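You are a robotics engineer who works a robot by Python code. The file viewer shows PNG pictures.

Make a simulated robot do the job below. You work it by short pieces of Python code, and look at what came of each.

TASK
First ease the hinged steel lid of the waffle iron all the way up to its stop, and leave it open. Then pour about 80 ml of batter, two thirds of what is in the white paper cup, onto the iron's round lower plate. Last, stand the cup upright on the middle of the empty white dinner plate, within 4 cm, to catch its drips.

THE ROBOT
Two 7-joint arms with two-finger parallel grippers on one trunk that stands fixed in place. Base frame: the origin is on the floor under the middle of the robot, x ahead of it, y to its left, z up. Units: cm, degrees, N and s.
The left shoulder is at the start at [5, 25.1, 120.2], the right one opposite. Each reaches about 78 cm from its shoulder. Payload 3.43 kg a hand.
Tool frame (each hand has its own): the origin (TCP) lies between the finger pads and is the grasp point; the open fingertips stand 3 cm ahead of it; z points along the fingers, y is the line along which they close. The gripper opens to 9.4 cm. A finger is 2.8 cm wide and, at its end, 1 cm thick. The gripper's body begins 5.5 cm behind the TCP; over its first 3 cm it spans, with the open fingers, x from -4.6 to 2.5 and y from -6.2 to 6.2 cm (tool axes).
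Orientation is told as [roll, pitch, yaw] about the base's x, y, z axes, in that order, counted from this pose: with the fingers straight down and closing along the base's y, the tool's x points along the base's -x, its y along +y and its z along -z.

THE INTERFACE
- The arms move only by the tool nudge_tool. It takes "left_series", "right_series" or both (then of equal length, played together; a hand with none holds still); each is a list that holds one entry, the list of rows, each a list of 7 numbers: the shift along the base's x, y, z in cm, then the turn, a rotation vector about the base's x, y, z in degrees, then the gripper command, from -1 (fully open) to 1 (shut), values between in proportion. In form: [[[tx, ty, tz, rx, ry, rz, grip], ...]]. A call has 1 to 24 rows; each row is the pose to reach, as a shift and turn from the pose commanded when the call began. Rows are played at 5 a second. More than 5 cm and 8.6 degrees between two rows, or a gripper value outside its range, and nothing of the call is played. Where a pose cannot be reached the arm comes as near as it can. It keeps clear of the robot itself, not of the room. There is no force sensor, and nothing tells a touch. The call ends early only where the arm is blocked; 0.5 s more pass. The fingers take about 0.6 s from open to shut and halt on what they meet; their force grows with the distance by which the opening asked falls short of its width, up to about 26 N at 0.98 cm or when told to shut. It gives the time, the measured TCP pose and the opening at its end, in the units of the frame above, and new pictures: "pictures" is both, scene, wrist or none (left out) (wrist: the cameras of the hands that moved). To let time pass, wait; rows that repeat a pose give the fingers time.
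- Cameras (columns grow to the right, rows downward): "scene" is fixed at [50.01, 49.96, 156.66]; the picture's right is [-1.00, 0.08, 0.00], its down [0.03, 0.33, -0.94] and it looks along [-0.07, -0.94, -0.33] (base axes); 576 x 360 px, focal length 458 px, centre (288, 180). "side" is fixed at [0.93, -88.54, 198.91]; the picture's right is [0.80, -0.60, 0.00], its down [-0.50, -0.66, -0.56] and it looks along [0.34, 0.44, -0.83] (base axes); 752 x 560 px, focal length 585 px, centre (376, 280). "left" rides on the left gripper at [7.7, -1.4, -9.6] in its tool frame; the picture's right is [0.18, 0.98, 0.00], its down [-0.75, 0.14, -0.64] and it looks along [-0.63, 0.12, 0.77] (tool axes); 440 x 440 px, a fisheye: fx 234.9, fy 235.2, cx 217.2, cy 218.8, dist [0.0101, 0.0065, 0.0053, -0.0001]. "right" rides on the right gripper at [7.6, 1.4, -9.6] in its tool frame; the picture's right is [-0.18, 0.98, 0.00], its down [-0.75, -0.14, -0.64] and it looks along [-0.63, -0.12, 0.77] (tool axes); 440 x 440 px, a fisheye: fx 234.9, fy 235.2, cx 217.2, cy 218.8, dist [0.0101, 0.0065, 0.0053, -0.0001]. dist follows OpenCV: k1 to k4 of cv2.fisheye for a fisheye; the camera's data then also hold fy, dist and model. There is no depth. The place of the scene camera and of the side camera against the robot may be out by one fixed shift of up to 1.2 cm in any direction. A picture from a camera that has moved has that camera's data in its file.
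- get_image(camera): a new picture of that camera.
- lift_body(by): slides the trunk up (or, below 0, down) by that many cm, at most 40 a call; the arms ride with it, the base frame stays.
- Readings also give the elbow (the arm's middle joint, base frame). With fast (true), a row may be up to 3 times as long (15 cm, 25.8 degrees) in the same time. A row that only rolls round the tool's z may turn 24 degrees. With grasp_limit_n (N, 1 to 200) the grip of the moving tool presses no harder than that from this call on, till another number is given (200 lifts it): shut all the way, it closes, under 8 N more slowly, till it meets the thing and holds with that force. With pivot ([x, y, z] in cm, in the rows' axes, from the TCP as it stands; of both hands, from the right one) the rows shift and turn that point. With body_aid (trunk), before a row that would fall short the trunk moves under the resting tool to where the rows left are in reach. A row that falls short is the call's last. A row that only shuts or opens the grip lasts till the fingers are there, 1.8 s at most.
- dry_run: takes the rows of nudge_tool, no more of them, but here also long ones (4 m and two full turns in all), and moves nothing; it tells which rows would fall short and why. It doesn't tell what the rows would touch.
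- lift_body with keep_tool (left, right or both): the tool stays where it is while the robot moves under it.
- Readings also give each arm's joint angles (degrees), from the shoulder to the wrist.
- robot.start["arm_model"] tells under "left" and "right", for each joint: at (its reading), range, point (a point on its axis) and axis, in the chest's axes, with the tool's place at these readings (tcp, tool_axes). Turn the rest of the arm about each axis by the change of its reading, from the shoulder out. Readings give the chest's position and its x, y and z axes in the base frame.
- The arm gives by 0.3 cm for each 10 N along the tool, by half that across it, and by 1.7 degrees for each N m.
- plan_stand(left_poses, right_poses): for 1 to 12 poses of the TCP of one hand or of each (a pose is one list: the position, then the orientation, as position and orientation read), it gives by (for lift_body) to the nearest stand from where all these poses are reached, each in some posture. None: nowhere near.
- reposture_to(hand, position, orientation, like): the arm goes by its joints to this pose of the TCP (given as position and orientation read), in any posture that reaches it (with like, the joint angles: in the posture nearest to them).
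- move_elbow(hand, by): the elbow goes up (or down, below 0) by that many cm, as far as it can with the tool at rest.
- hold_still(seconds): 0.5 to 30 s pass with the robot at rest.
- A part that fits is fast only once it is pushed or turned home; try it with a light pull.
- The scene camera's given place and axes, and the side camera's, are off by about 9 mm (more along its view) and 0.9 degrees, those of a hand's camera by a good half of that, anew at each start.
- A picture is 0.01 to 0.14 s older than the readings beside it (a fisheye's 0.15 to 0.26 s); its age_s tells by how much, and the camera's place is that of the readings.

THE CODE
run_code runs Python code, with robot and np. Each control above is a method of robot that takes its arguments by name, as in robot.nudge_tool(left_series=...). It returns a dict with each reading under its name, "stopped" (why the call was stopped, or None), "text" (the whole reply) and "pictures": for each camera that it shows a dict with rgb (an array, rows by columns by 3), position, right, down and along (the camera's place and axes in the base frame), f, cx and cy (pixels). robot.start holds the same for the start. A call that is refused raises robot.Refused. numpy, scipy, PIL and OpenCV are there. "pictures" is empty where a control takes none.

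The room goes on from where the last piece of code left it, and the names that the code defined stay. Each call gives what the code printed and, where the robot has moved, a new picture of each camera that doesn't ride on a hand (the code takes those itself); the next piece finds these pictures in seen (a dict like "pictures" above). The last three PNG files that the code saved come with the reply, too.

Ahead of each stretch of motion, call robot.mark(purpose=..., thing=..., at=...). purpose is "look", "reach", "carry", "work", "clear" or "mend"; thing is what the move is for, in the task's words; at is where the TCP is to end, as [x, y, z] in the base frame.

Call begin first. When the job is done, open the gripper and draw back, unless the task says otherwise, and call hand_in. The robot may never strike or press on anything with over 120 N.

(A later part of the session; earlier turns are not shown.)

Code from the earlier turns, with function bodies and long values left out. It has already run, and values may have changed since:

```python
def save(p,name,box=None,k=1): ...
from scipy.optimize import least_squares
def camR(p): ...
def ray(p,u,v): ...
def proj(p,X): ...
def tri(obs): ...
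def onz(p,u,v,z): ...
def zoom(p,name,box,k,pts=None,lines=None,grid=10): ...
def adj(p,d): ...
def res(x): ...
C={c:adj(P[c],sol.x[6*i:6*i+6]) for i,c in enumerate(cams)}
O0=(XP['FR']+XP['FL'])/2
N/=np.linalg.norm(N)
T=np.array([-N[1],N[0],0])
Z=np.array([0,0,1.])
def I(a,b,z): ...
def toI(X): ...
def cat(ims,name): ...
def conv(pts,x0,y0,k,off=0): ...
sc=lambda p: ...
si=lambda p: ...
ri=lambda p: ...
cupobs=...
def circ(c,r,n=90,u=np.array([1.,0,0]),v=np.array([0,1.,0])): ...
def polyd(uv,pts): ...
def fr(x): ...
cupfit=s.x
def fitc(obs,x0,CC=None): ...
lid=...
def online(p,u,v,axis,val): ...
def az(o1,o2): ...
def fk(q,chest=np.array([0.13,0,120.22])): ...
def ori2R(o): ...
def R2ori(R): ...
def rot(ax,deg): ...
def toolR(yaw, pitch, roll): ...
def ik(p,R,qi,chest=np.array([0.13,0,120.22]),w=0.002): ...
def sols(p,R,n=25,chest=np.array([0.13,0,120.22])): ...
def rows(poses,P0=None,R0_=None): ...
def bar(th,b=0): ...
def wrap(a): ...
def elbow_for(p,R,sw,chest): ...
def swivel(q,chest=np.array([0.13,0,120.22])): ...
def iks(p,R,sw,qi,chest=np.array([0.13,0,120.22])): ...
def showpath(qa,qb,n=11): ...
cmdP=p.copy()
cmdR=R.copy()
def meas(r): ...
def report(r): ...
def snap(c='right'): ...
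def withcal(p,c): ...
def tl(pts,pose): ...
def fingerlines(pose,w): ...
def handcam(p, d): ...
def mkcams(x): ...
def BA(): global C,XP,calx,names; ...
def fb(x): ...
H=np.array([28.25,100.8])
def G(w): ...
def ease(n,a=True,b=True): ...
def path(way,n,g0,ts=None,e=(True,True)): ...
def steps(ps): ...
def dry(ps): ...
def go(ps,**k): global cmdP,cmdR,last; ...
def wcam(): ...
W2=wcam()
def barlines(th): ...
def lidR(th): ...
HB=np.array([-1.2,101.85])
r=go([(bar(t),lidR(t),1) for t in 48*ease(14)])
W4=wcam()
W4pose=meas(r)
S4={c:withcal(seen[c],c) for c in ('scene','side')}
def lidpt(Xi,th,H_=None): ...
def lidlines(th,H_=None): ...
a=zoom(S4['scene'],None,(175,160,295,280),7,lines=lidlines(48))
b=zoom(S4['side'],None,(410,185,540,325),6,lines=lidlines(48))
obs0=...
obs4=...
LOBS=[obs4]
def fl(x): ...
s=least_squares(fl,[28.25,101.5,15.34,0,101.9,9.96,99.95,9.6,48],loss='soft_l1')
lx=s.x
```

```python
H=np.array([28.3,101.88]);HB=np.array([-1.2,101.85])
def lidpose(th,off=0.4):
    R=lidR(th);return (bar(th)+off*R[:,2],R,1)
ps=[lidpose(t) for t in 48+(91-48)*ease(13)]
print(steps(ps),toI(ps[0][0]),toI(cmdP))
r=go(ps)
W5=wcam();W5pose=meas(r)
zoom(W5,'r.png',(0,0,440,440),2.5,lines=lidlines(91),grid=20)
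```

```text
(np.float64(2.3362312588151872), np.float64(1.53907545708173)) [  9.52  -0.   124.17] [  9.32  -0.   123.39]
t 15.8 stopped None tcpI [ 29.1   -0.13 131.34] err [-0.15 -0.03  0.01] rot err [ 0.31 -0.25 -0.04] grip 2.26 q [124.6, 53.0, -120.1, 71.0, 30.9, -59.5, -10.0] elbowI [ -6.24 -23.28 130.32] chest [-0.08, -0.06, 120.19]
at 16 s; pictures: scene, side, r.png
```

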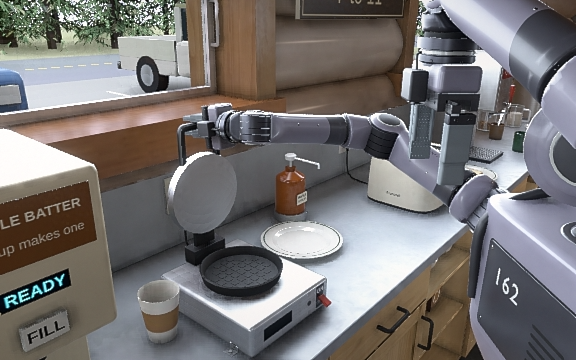

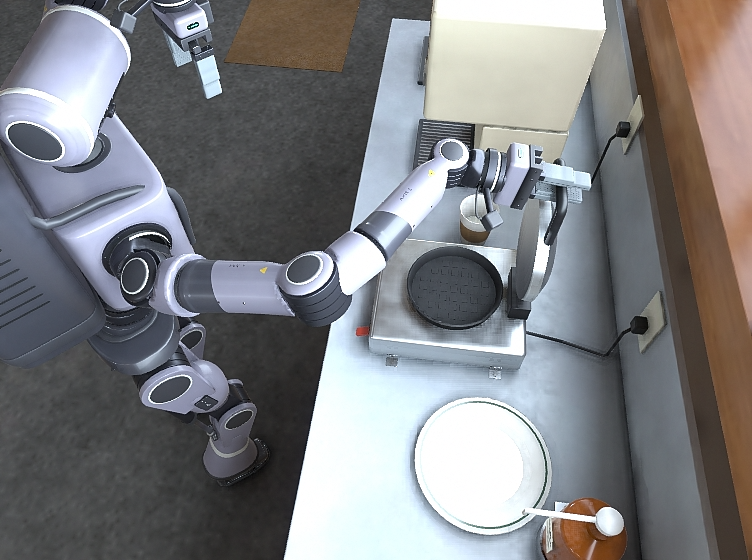

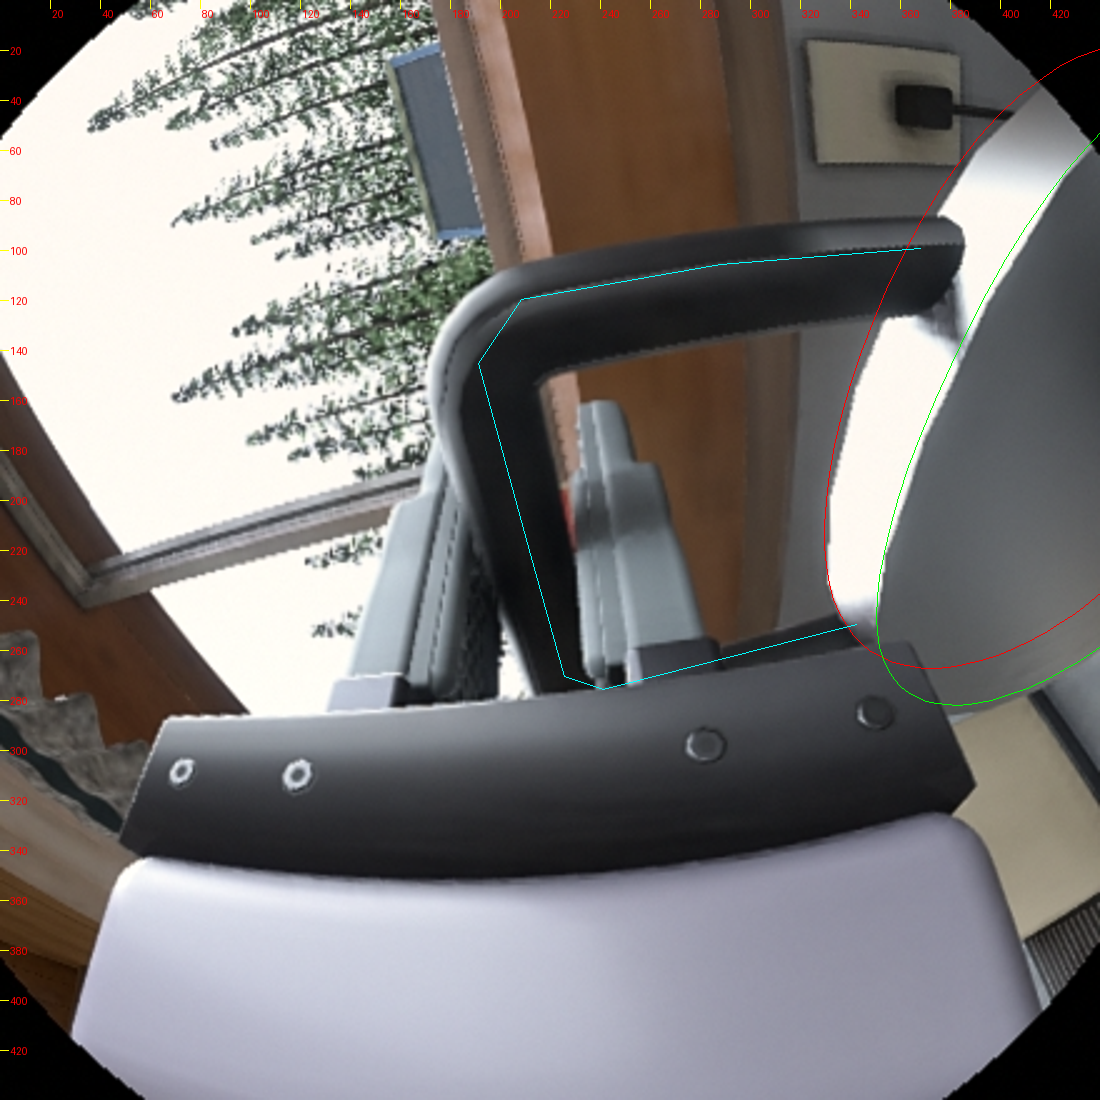

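```python
S5={c:withcal(seen[c],c) for c in ('scene','side')}
r=go([lidpose(t,0.6) for t in 91+9*ease(6)],grasp_limit_n=7)
W6=wcam();W6pose=meas(r);S6=withcal(snap('side'),'side')
cat([zoom(W5,None,(130,40,440,300),2.6,lines=lidlines(90.5),grid=20),zoom(W6,None,(130,40,440,300),2.6,lines=lidlines(99.5),grid=20)],'r.png')
cat([zoom(S5['side'],None,(490,140,640,330),5,lines=lidlines(90.5)),zoom(S6,None,(490,140,640,330),5,lines=lidlines(99.5))],'f.png')
```

```text
t 17.5 stopped None tcpI [ 33.55   0.22 131.22] err [-0.16  0.47  0.32] rot err [ 0.07 -0.21  0.26] grip 2.28 q [118.1, 47.7, -119.2, 55.4, 28.6, -48.8, -9.0] elbowI [ -5.52 -20.08 129.67] chest [-0.15, 0.01, 120.42]
at 17 s; pictures: scene, side, r.png, f.png
```

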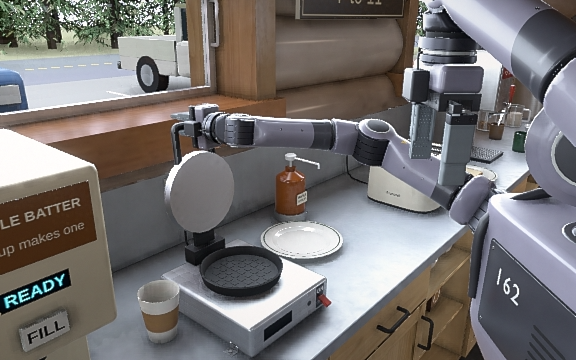

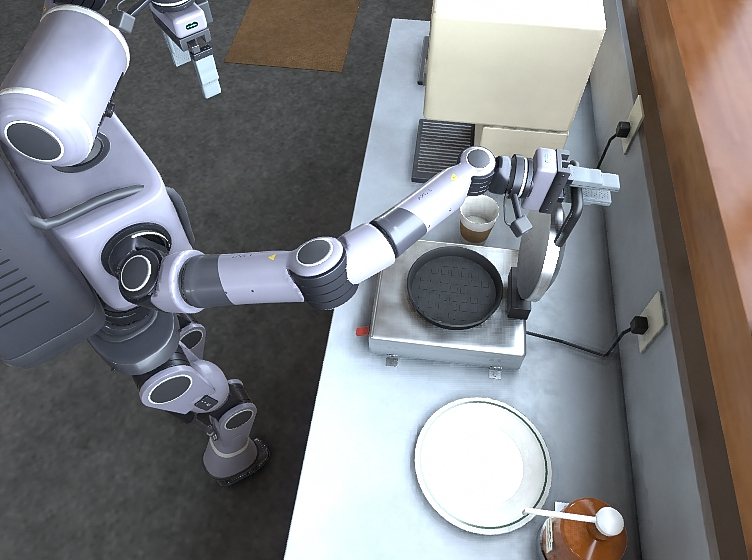

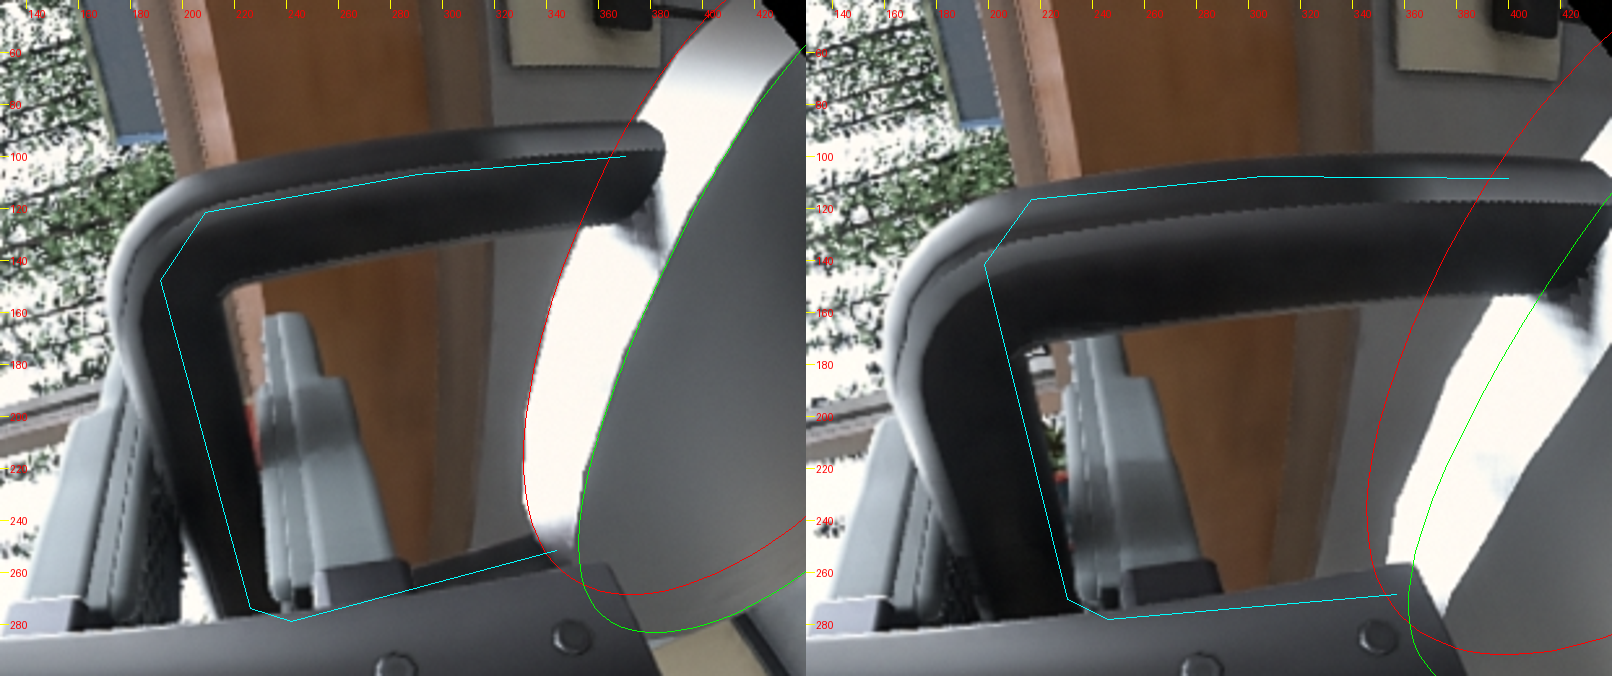

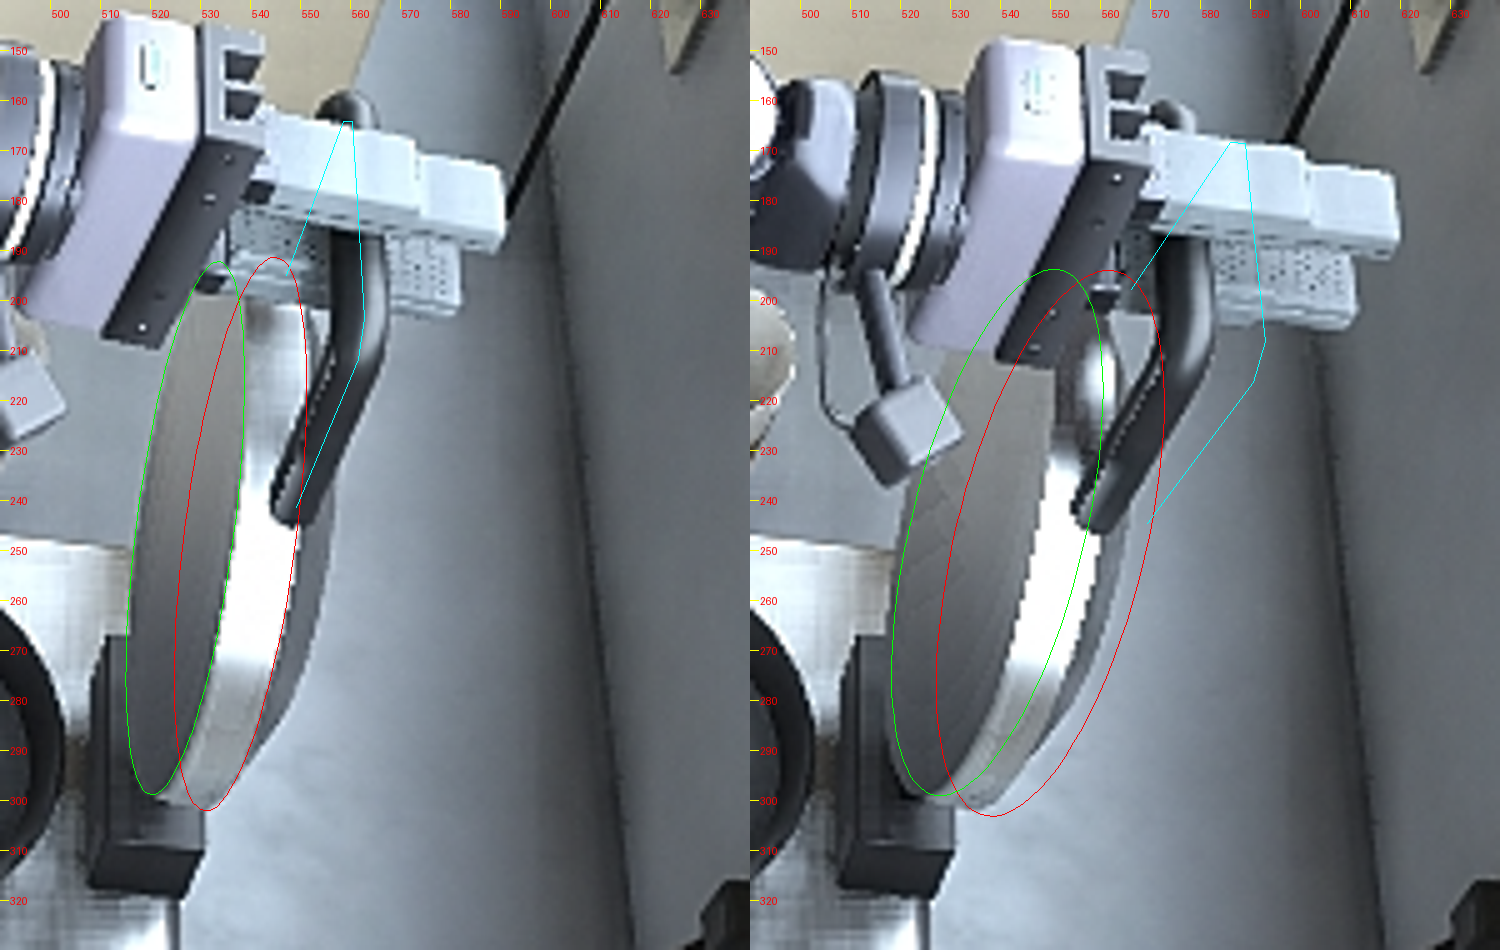

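```python
robot.mark(purpose='clear',thing='handle of the waffle iron lid',at=[float(x) for x in I(22,1,131.3)])
r=go([(cmdP,cmdR,G(5))])
S7=withcal(snap('side'),'side');W7=wcam()
cat([zoom(S6,None,(490,140,640,330),5,lines=lidlines(95)),zoom(S7,None,(490,140,640,330),5,lines=lidlines(95))],'f.png')
zoom(W7,'r.png',(0,0,440,440),2,lines=lidlines(95),grid=20)
```

```text
t 18.4 stopped None tcpI [ 34.03   0.02 130.9 ] err [ 0.04 -0.01  0.  ] rot err [ 0.   -0.14  0.06] grip 4.96 q [117.7, 47.4, -119.2, 54.3, 28.7, -48.3, -9.2] elbowI [ -5.35 -20.32 129.43] chest [-0.03, 0.02, 120.33]
at 18 s; pictures: scene, side, f.png, r.png
```

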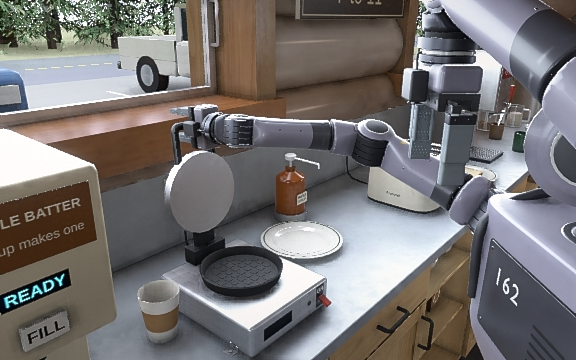

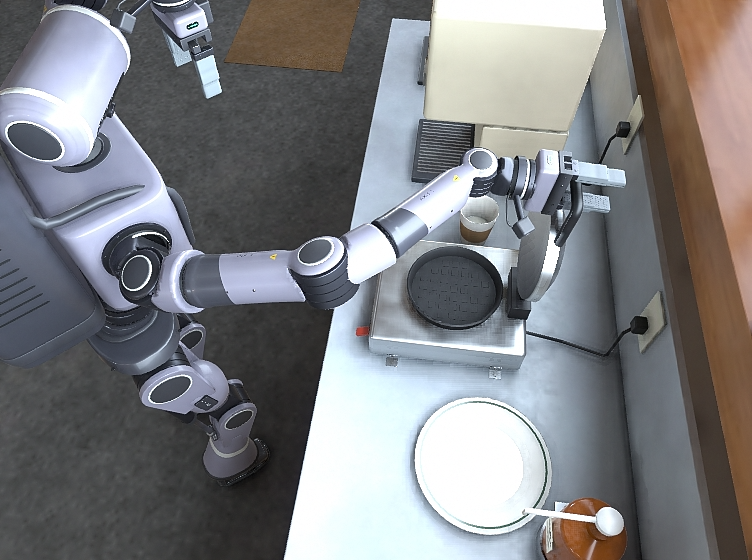

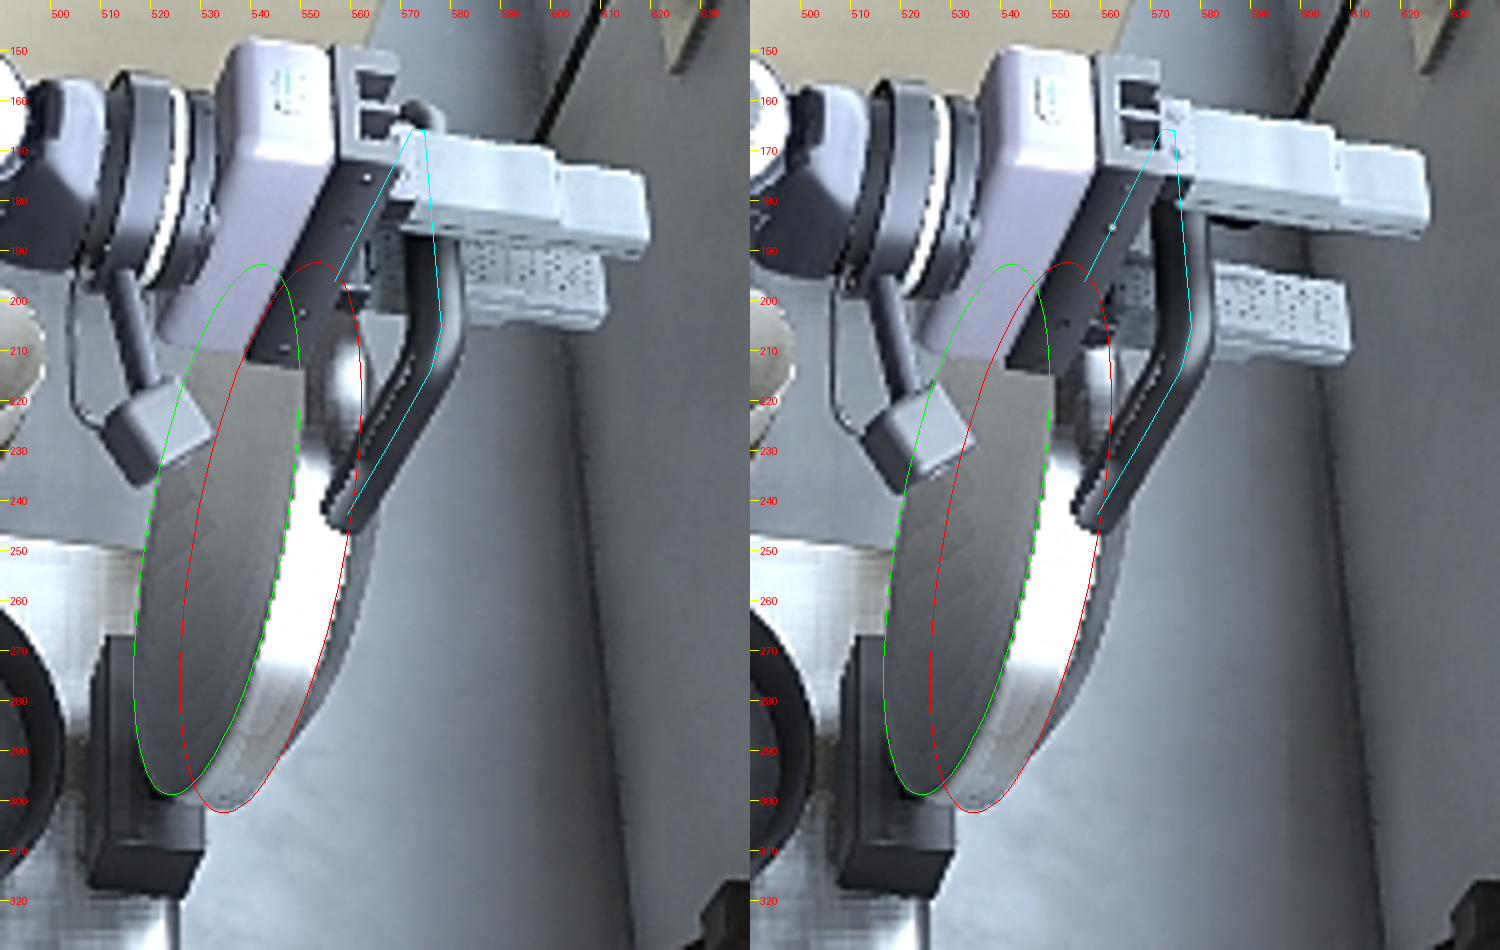

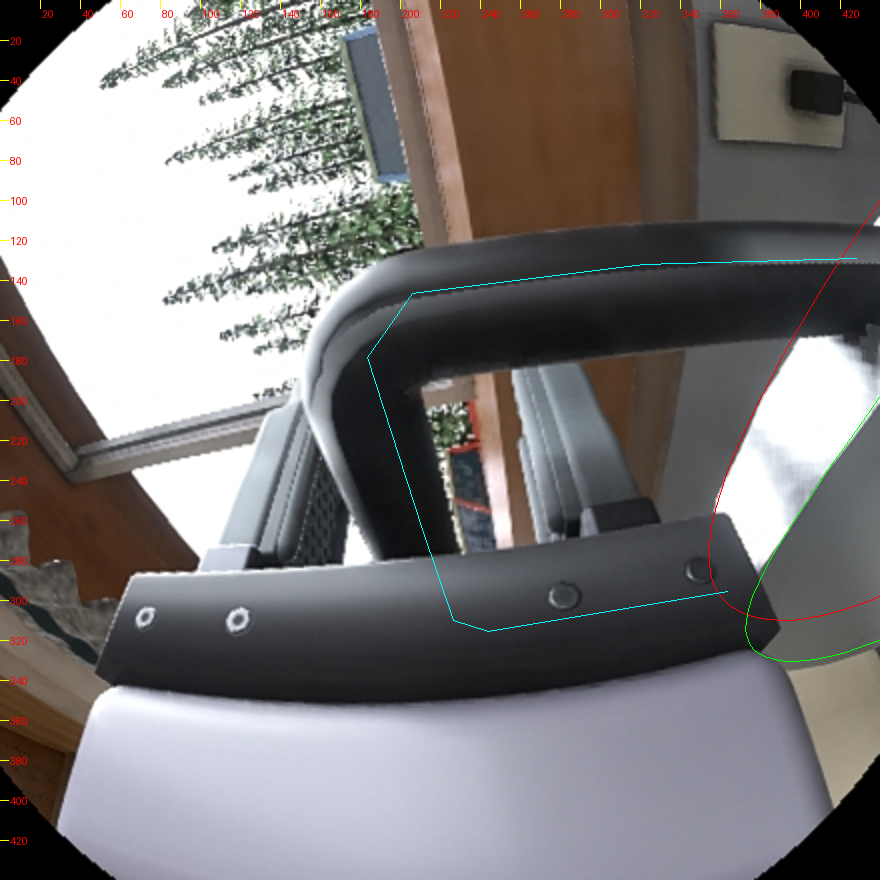

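```python
cupI=np.array([19.6,20.06]);ZC=90.1
Rc=toolR(0,15,0)
pg=I(cupI[0]-0.4,cupI[1],96.0)
pre=pg-9*Rc[:,2]+1.0*Z
ps1=path([(I(27,0,131.2),toolR(0,4,90),G(5)),(I(22.5,1,130.7),toolR(0,5,86),G(5))],6,G(5),e=(True,False))
sv=(cmdP,cmdR);cmdP,cmdR=ps1[-1][:2]
ps2=path([(I(15,9,123),toolR(3,10,55),G(8)),(I(10.2,18,108),toolR(2,15,12),-1),(pre,Rc,-1)],17,G(5),e=(False,True))
print(steps(ps2));cmdP,cmdR=sv;print(steps(ps1))
for p,R,g in ps1+ps2: print(toI(p),round(g,2),'cam',toI(tl([7.7,1.4,-9.6],(p,R))[0]),'wrist',toI(tl([0,0,-19],(p,R))[0]))
psi=10
AX=rot(Z,psi)@N   # pour axis; pour direction is to the right of it
print(toI(O0+np.cross(AX,Z)))
test=ps1[1::2]+ps2[1::3]+[(pg,Rc,-1),(pg+12*Z,Rc,1),(I(15,9,109),rot(AX,30)@Rc,1),(I(14,7,107.5),rot(AX,75)@Rc,1),(I(14,4,109),Rc,1),(I(20,-25,108),toolR(-8,15,0),1),(I(22.7,-32.5,96.7),toolR(-10,15,0),1)]
print(dry(test))
```

```text
(np.float64(3.217730029879218), np.float64(7.347138690663018))
(np.float64(2.6801469652474954), np.float64(2.34402955852558))
[ 33.04   0.   131.  ] -0.06 cam [ 23.37  -7.7  130.27] wrist [ 14.09   0.   132.33]
[ 31.6    0.   131.11] -0.06 cam [ 21.92  -7.7  130.38] wrist [ 12.64   0.   132.44]
[ 29.72  -0.   131.18] -0.06 cam [ 20.04  -7.7  130.45] wrist [ 10.76  -0.   132.51]
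[ 27.49   0.   131.2 ] -0.06 cam [ 17.82  -7.7  130.47] wrist [  8.54   0.   132.53]
[ 25.04   0.25 131.08] -0.06 cam [ 15.38  -7.49 130.66] wrist [  6.1    0.25 132.55]
[ 22.5   1.  130.7] -0.06 cam [ 12.86  -6.78 130.68] wrist [  3.57   1.   132.36]
[ 20.44   2.95 129.18] -0.21 cam [ 11.03  -5.03 130.29] wrist [  1.55   2.64 131.16]
[ 18.54   4.83 127.51] -0.36 cam [  9.38  -3.2  129.77] wrist [ -0.31   4.26 129.86]
[ 16.87   6.62 125.72] -0.5 cam [  7.97  -1.31 129.09] wrist [ -1.92   5.85 128.45]
[ 15.49   8.31 123.83] -0.64 cam [  6.87   0.6  128.28] wrist [ -3.23   7.38 126.96]
[ 14.39   9.9  121.88] -0.73 cam [  6.01   2.56 127.3 ] wrist [ -4.26   8.9  125.33]
[ 13.35  11.44 119.89] -0.78 cam [  5.18   4.58 126.18] wrist [ -5.26  10.42 123.6 ]
[ 12.39  12.9  117.86] -0.82 cam [  4.41   6.6  124.94] wrist [ -6.16  11.9  121.82]
[ 11.58  14.24 115.8 ] -0.86 cam [  3.78   8.55 123.56] wrist [ -6.92  13.28 120.  ]
[ 10.95  15.44 113.74] -0.9 cam [  3.3   10.39 122.08] wrist [ -7.51  14.55 118.16]
[ 10.51  16.49 111.69] -0.94 cam [  3.    12.09 120.51] wrist [ -7.91  15.67 116.3 ]
[ 10.26  17.37 109.67] -0.97 cam [  2.88  13.61 118.88] wrist [ -8.11  16.65 114.46]
[ 10.2   18.09 107.73] -1.0 cam [  2.91  14.93 117.23] wrist [ -8.14  17.48 112.65]
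[ 10.21  18.68 105.77] -1.0 cam [  2.93  15.97 115.42] wrist [ -8.13  18.22 110.7 ]
[ 10.25  19.15 103.85] -1.0 cam [  2.97  16.85 113.61] wrist [ -8.1   18.84 108.79]
[ 10.31  19.53 102.1 ] -1.0 cam [  3.03  17.59 111.93] wrist [ -8.03  19.34 107.03]
[ 10.4   19.83 100.57] -1.0 cam [  3.13  18.19 110.46] wrist [ -7.95  19.75 105.5 ]
[10.51 20.06 99.33] -1.0 cam [  3.23  18.66 109.25] wrist [ -7.85  20.06 104.25]
[ 0.17 -0.98  0.  ]
every row is in reach
at 18 s; pictures: scene, side
```

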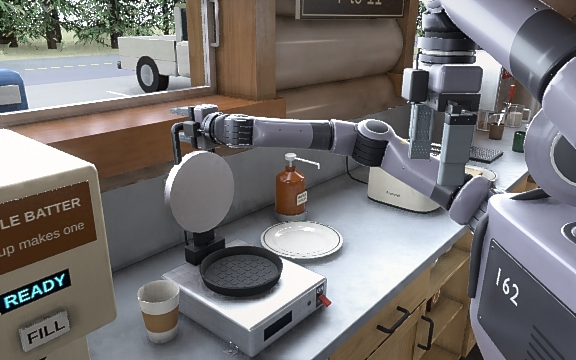

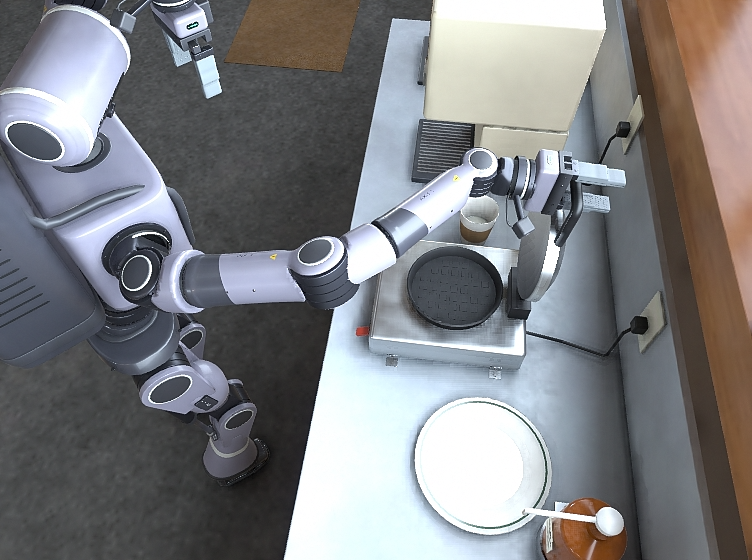

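```python
robot.mark(purpose='reach',thing='white paper cup',at=[float(x) for x in pg])
r=go(ps1+ps2)
W8=wcam();W8pose=meas(r);S8={c:withcal(snap(c),c) for c in ('scene','side')}
def cuplines(c,z0=ZC):
    return [(circ(I(c[0],c[1],z0+h),rr),(255,0,0)) for h,rr in ((10.88,4.36),(7.9,4.09),(2.93,3.41),(0.05,3.08))]
zoom(W8,'r.png',(0,0,440,320),3.5,lines=cuplines(cupI),grid=20)
```

```text
t 23.5 stopped None tcpI [10.42 20.02 99.35] err [-0.09  0.03  0.02] rot err [-0.11 -0.18 -0.25] grip 9.28 q [89.5, 19.8, -122.7, 72.6, 25.6, -86.5, -58.4] elbowI [ -7.72  -4.92 118.84] chest [-0.04, 0.01, 120.34]
at 23 s; pictures: scene, side, r.png
```

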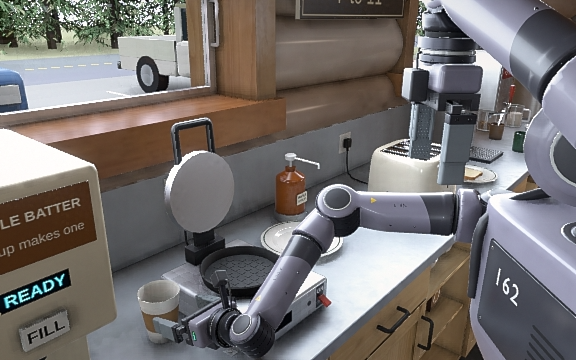

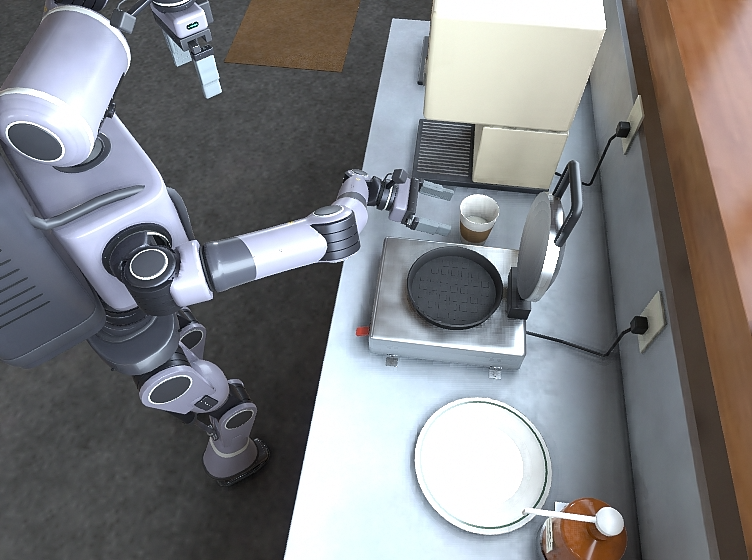

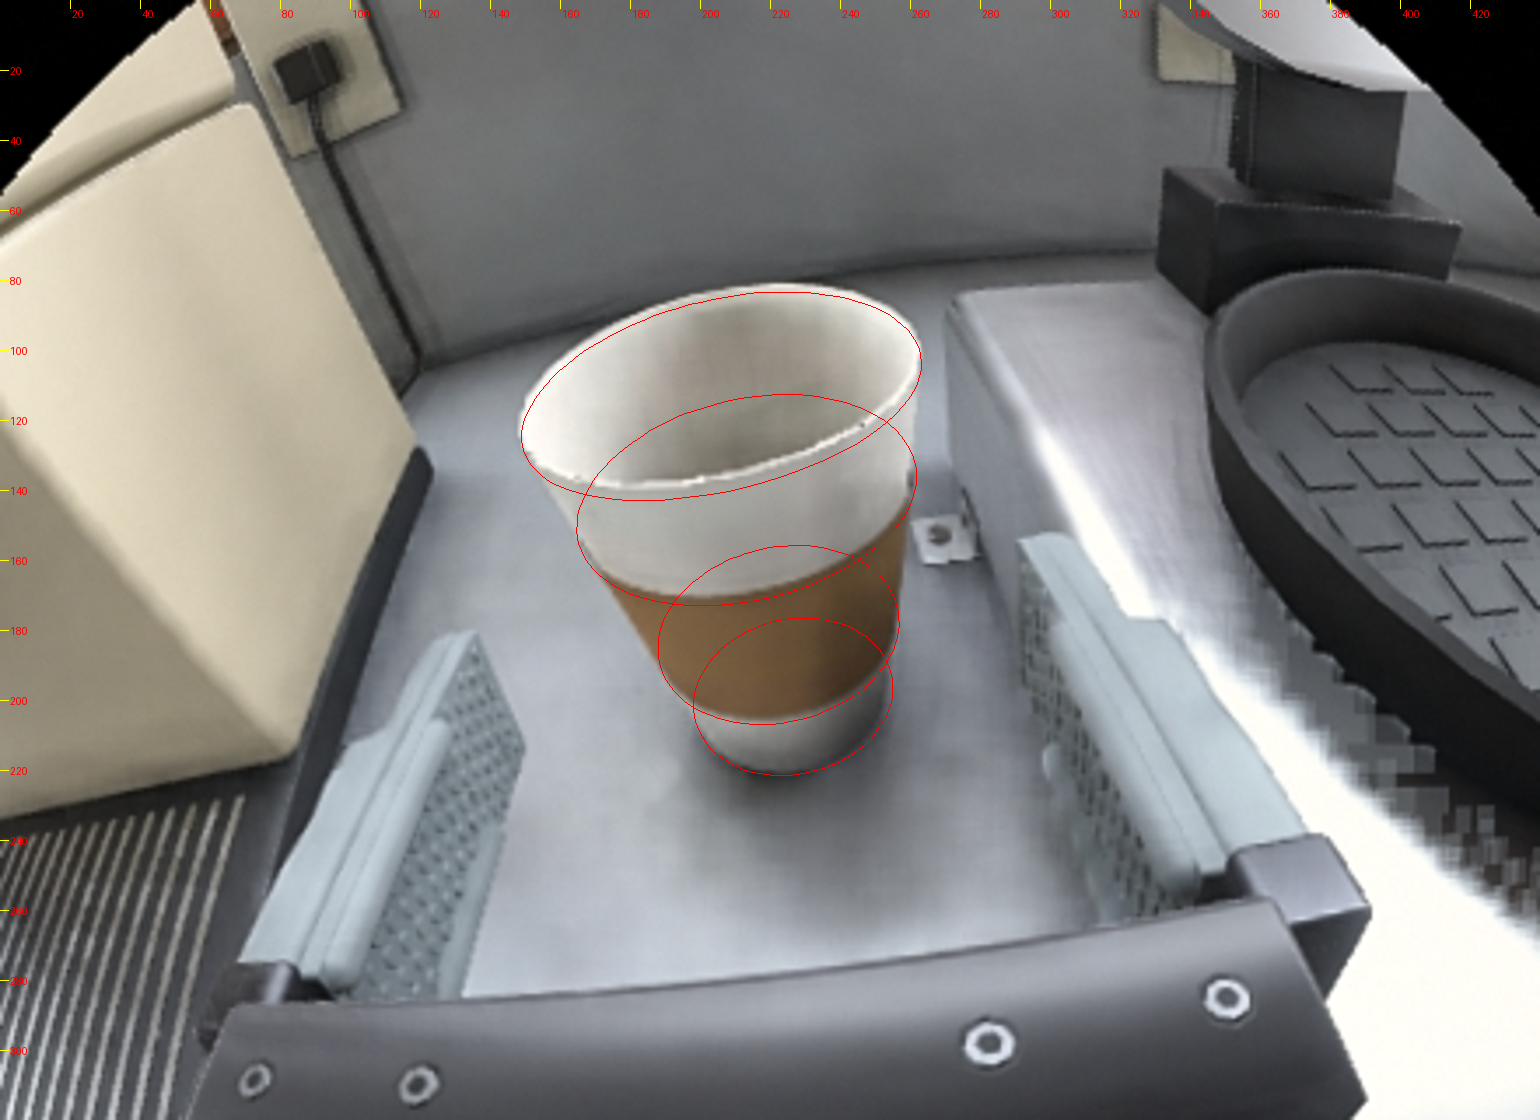

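```python
zoom(W8,'r.png',(140,70,280,230),8,grid=10)
cat([zoom(S5['scene'],None,(190,235,295,305),8),zoom(S8['side'],None,(395,235,515,340),7)],'f.png')
```

```text
at 23 s; pictures: r.png, f.png
```

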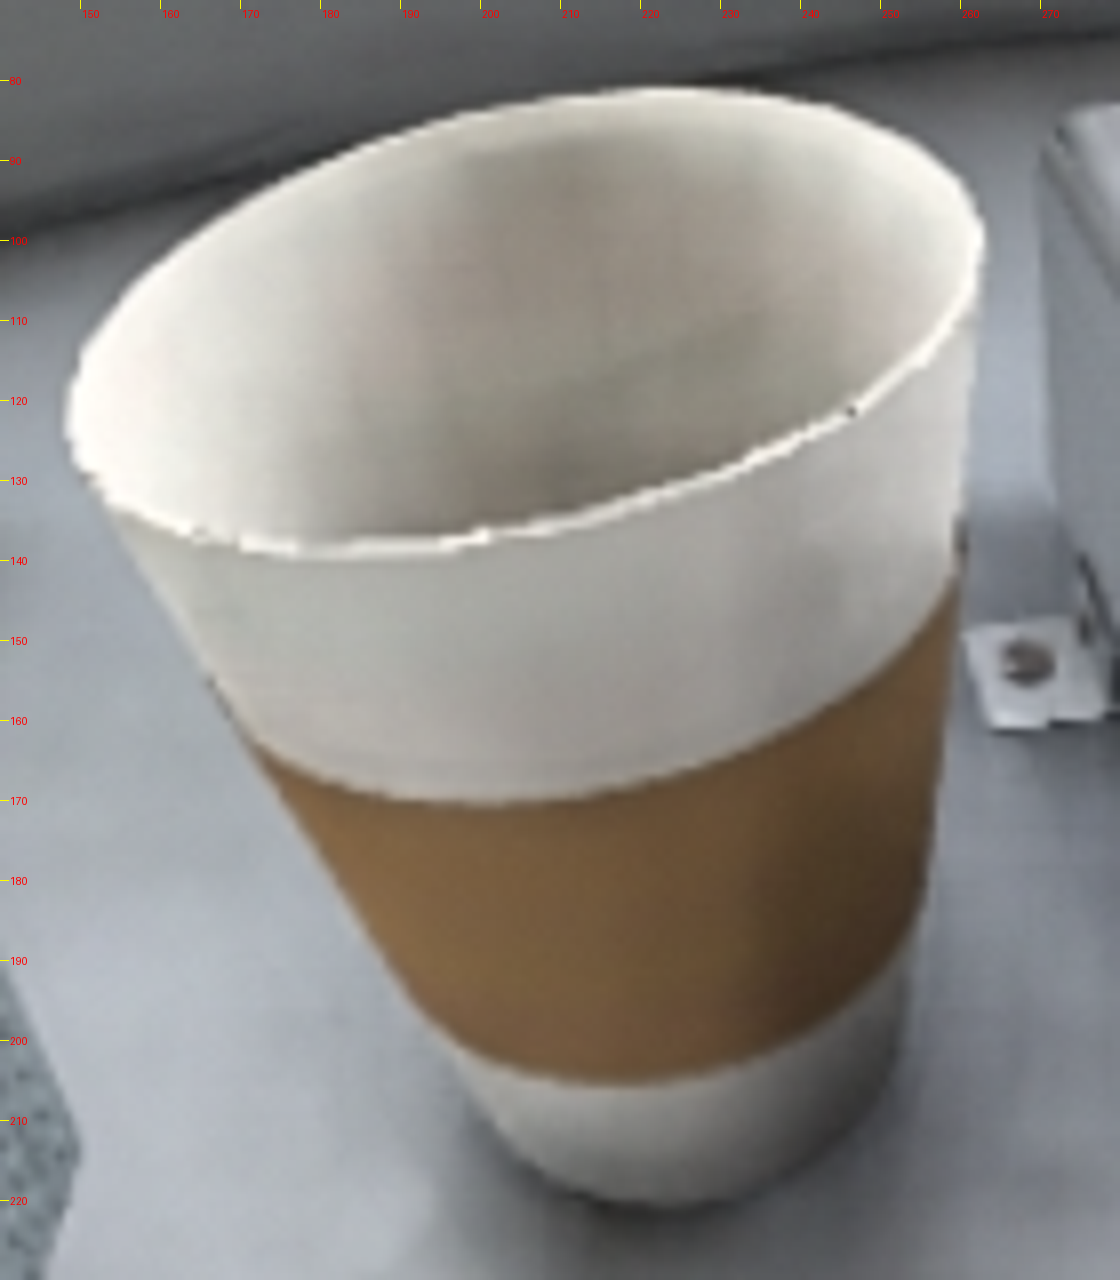

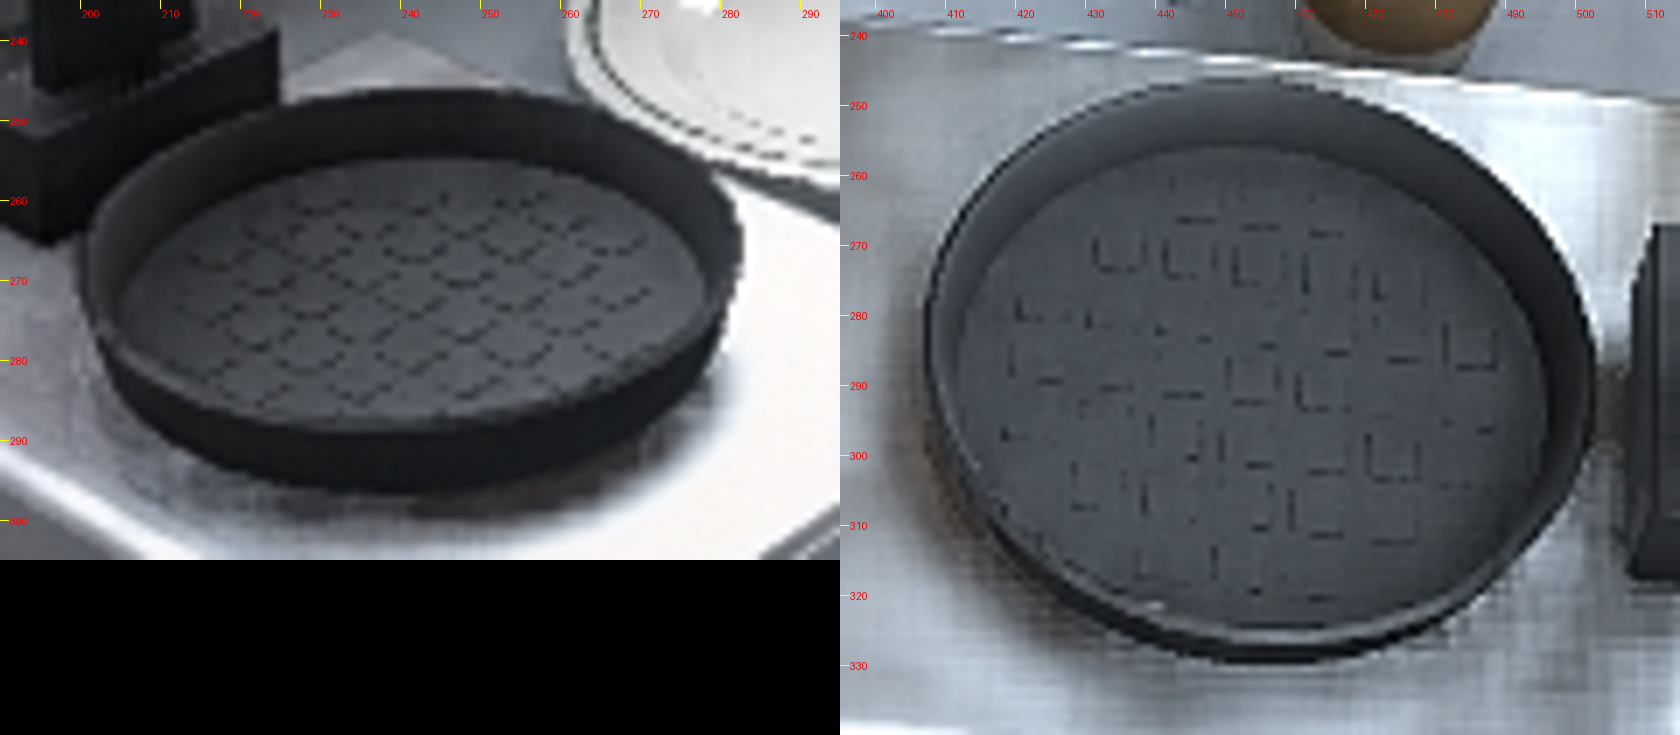

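```python
C['W8']=W8
w8=lambda p:conv(p,140,70,8)
cupobs['rim'].append(('W8',w8([(67,425),(90,340),(190,235),(340,155),(500,105),(660,87),(820,105),(930,160),(984,240),(965,315),(880,400),(740,470),(560,530),(360,558),(220,548),(110,505)])))
cupobs['st'].append(('W8',w8([(250,738),(350,787),(490,805),(650,783),(790,727),(900,648),(952,578)])))
cupobs['sb'].append(('W8',w8([(445,1035),(520,1075),(630,1088),(750,1062),(850,1005),(905,945)])))
cupobs['bot'].append(('W8',w8([(500,1135),(570,1187),(660,1206),(760,1185),(845,1130),(895,1060)])))
s=least_squares(fr,cupfit); print(s.x,np.std(s.fun)); print(toI([s.x[0],s.x[1],0])); cupfit=s.x
sil=w8([(130,545),(200,665),(290,800),(400,985),(475,1095),(975,350),(963,500),(945,700),(928,870),(907,990)])
for uv in sil:
    o,d=ray(W8,*uv); c=np.array([cupfit[0],cupfit[1]]); t=((c-o[:2])@d[:2])/(d[:2]@d[:2]); X=o+t*d; print(round(X[2],2),round(np.linalg.norm(X[:2]-c),2),end=' | ')
print()
top=[('scene',conv([(80,270),(110,190),(220,125),(420,87),(600,110),(710,175),(744,245),(700,345),(580,405),(400,432),(230,410),(110,345)],190,235,8)),('side',conv([(923,340),(960,215),(1080,112),(1250,76),(1420,125),(1540,240),(1596,390),(1550,540),(1440,620),(1290,645),(1120,610),(990,500)],395,235,7,840))]
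flo=[('scene',conv([(120,320),(190,230),(310,175),(460,155),(600,180),(690,240),(707,300)],190,235,8)),('side',conv([(958,380),(990,265),(1100,175),(1250,145),(1400,190),(1510,290),(1550,420),(1525,520)],395,235,7,840)),('W8',conv([(1241,410),(1280,363),(1370,342),(1460,352),(1530,378)],0,0,3.5))]
for nm,o in (('top',top),('floor',flo)):
    x,e=fitc(o,[53.3,-46.5,99,9]);print(nm,toI(x[:3]),x[3],e)
```

```text
[ 70.55 -35.39 101.16   4.36  98.09   4.03  93.     3.36  90.04   2.94  94.55   3.27] 0.5551456507298178
[19.66 20.07  0.  ]
100.08 4.2 | 98.42 4.04 | 96.25 3.74 | 92.82 3.4 | 90.25 3.04 | 99.99 4.22 | 98.2 4.01 | 95.43 3.67 | 92.63 3.33 | 90.29 2.94 | 
top [15.34  0.04 99.77] 9.787648354863316 0.6631473998419491
floor [15.33 -0.09 98.14] 8.642197460077641 0.6232605288901472
at 23 s; pictures: none, as the robot has not moved
```

```python
cupI=np.array([19.66,20.07]);ZC=90.05
pg=I(cupI[0]-0.4,cupI[1],96.1)
ps=path([(pg-4.5*Rc[:,2]+0.15*Z,Rc,-1),(pg,Rc,-1)],8,-1)
r=go(ps)
W9=wcam();W9pose=meas(r)
def cuplines(c,z0=ZC):
    return [(circ(I(c[0],c[1],z0+h),rr),(255,0,0)) for h,rr in ((11.1,4.35),)]
zoom(W9,'r.png',(0,0,440,320),3.5,lines=cuplines(cupI),grid=20)
```

```text
t 25.5 stopped None tcpI [19.08 20.08 96.15] err [-0.12  0.13  0.05] rot err [-0.09 -0.2  -0.15] grip 9.28 q [81.1, 15.5, -122.3, 44.4, 24.1, -66.2, -63.3] elbowI [ -9.19  -3.26 115.1 ] chest [-0.02, 0.0, 120.33]
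at 26 s; pictures: scene, side, r.png
```

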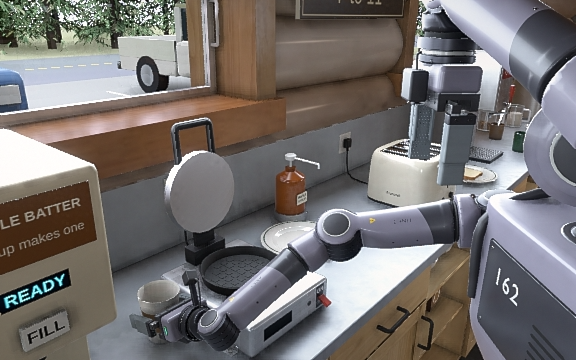

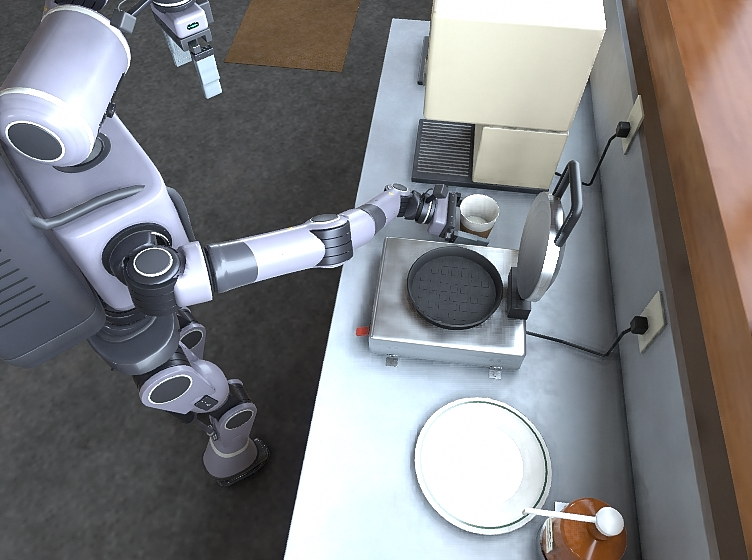

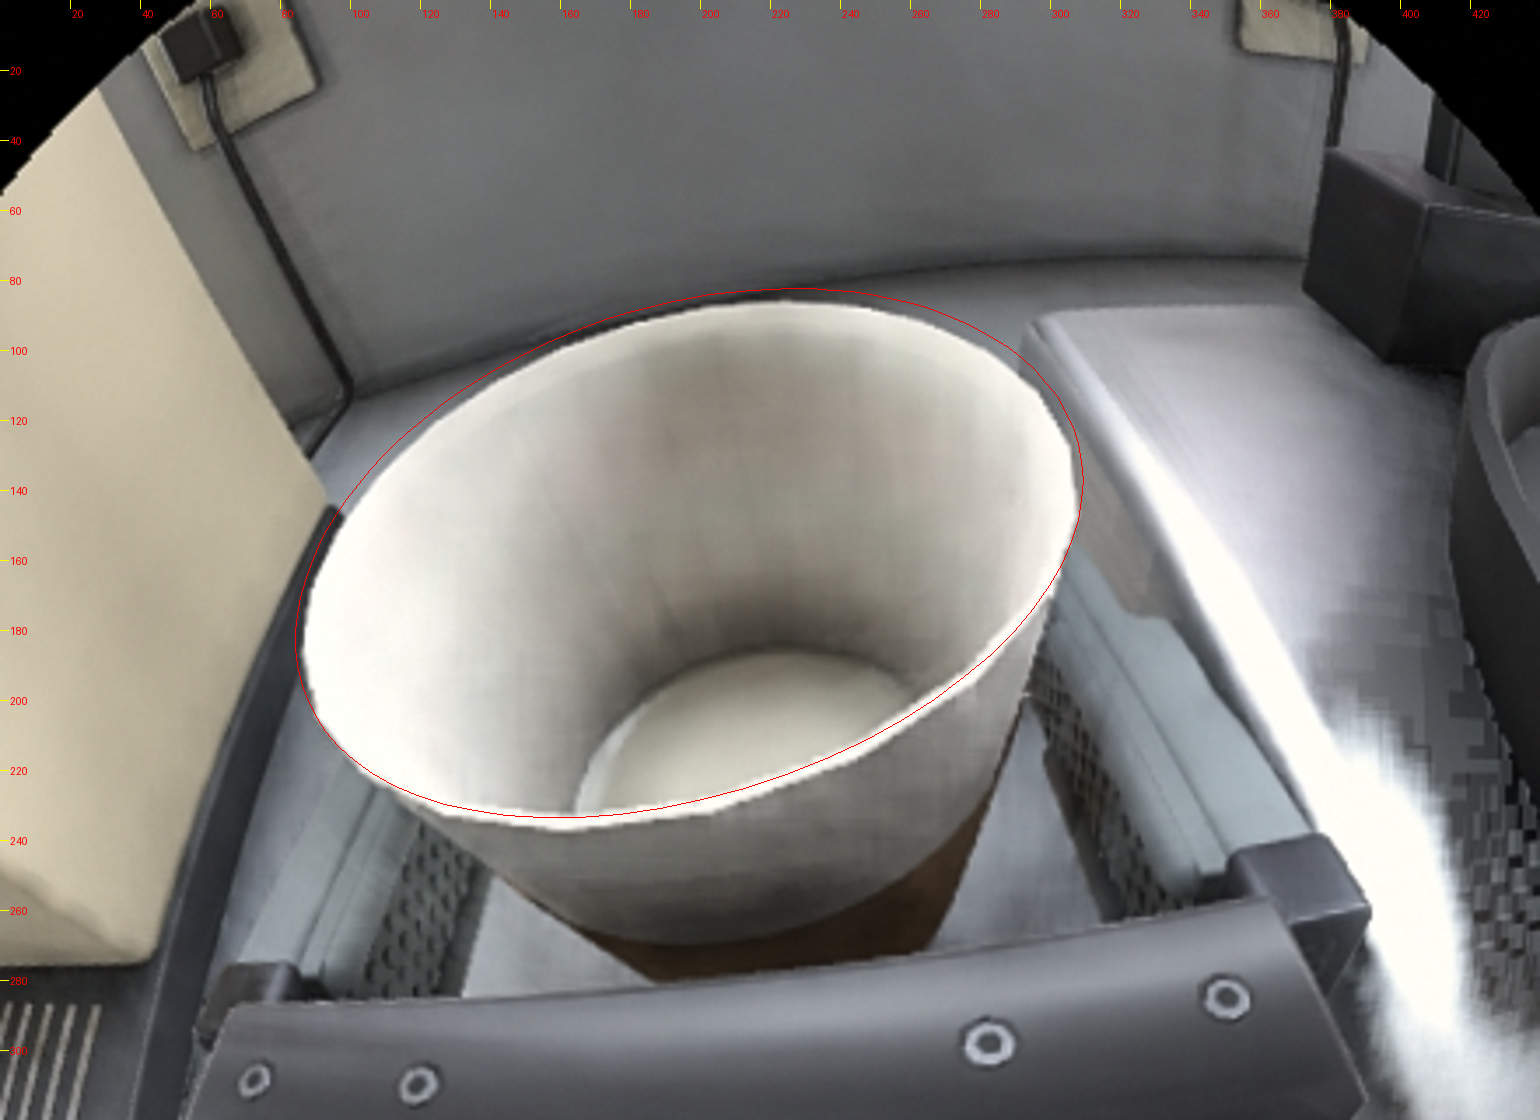

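```python
r=go([(cmdP,cmdR,1)],grasp_limit_n=5)
W10=wcam();W10pose=meas(r)
zoom(W10,'r.png',(70,70,330,290),6,grid=10)
zoom(W9,'l.png',(70,70,330,290),6,grid=10)
```

```text
t 27.5 stopped None tcpI [19.11 20.04 96.2 ] err [-0.13  0.08  0.1 ] rot err [-0.03 -0.25 -0.16] grip 7.65 q [81.2, 15.6, -122.3, 44.5, 24.0, -66.3, -63.2] elbowI [ -9.16  -3.25 115.04] chest [-0.02, 0.0, 120.33]
at 28 s; pictures: scene, side, r.png, l.png
```

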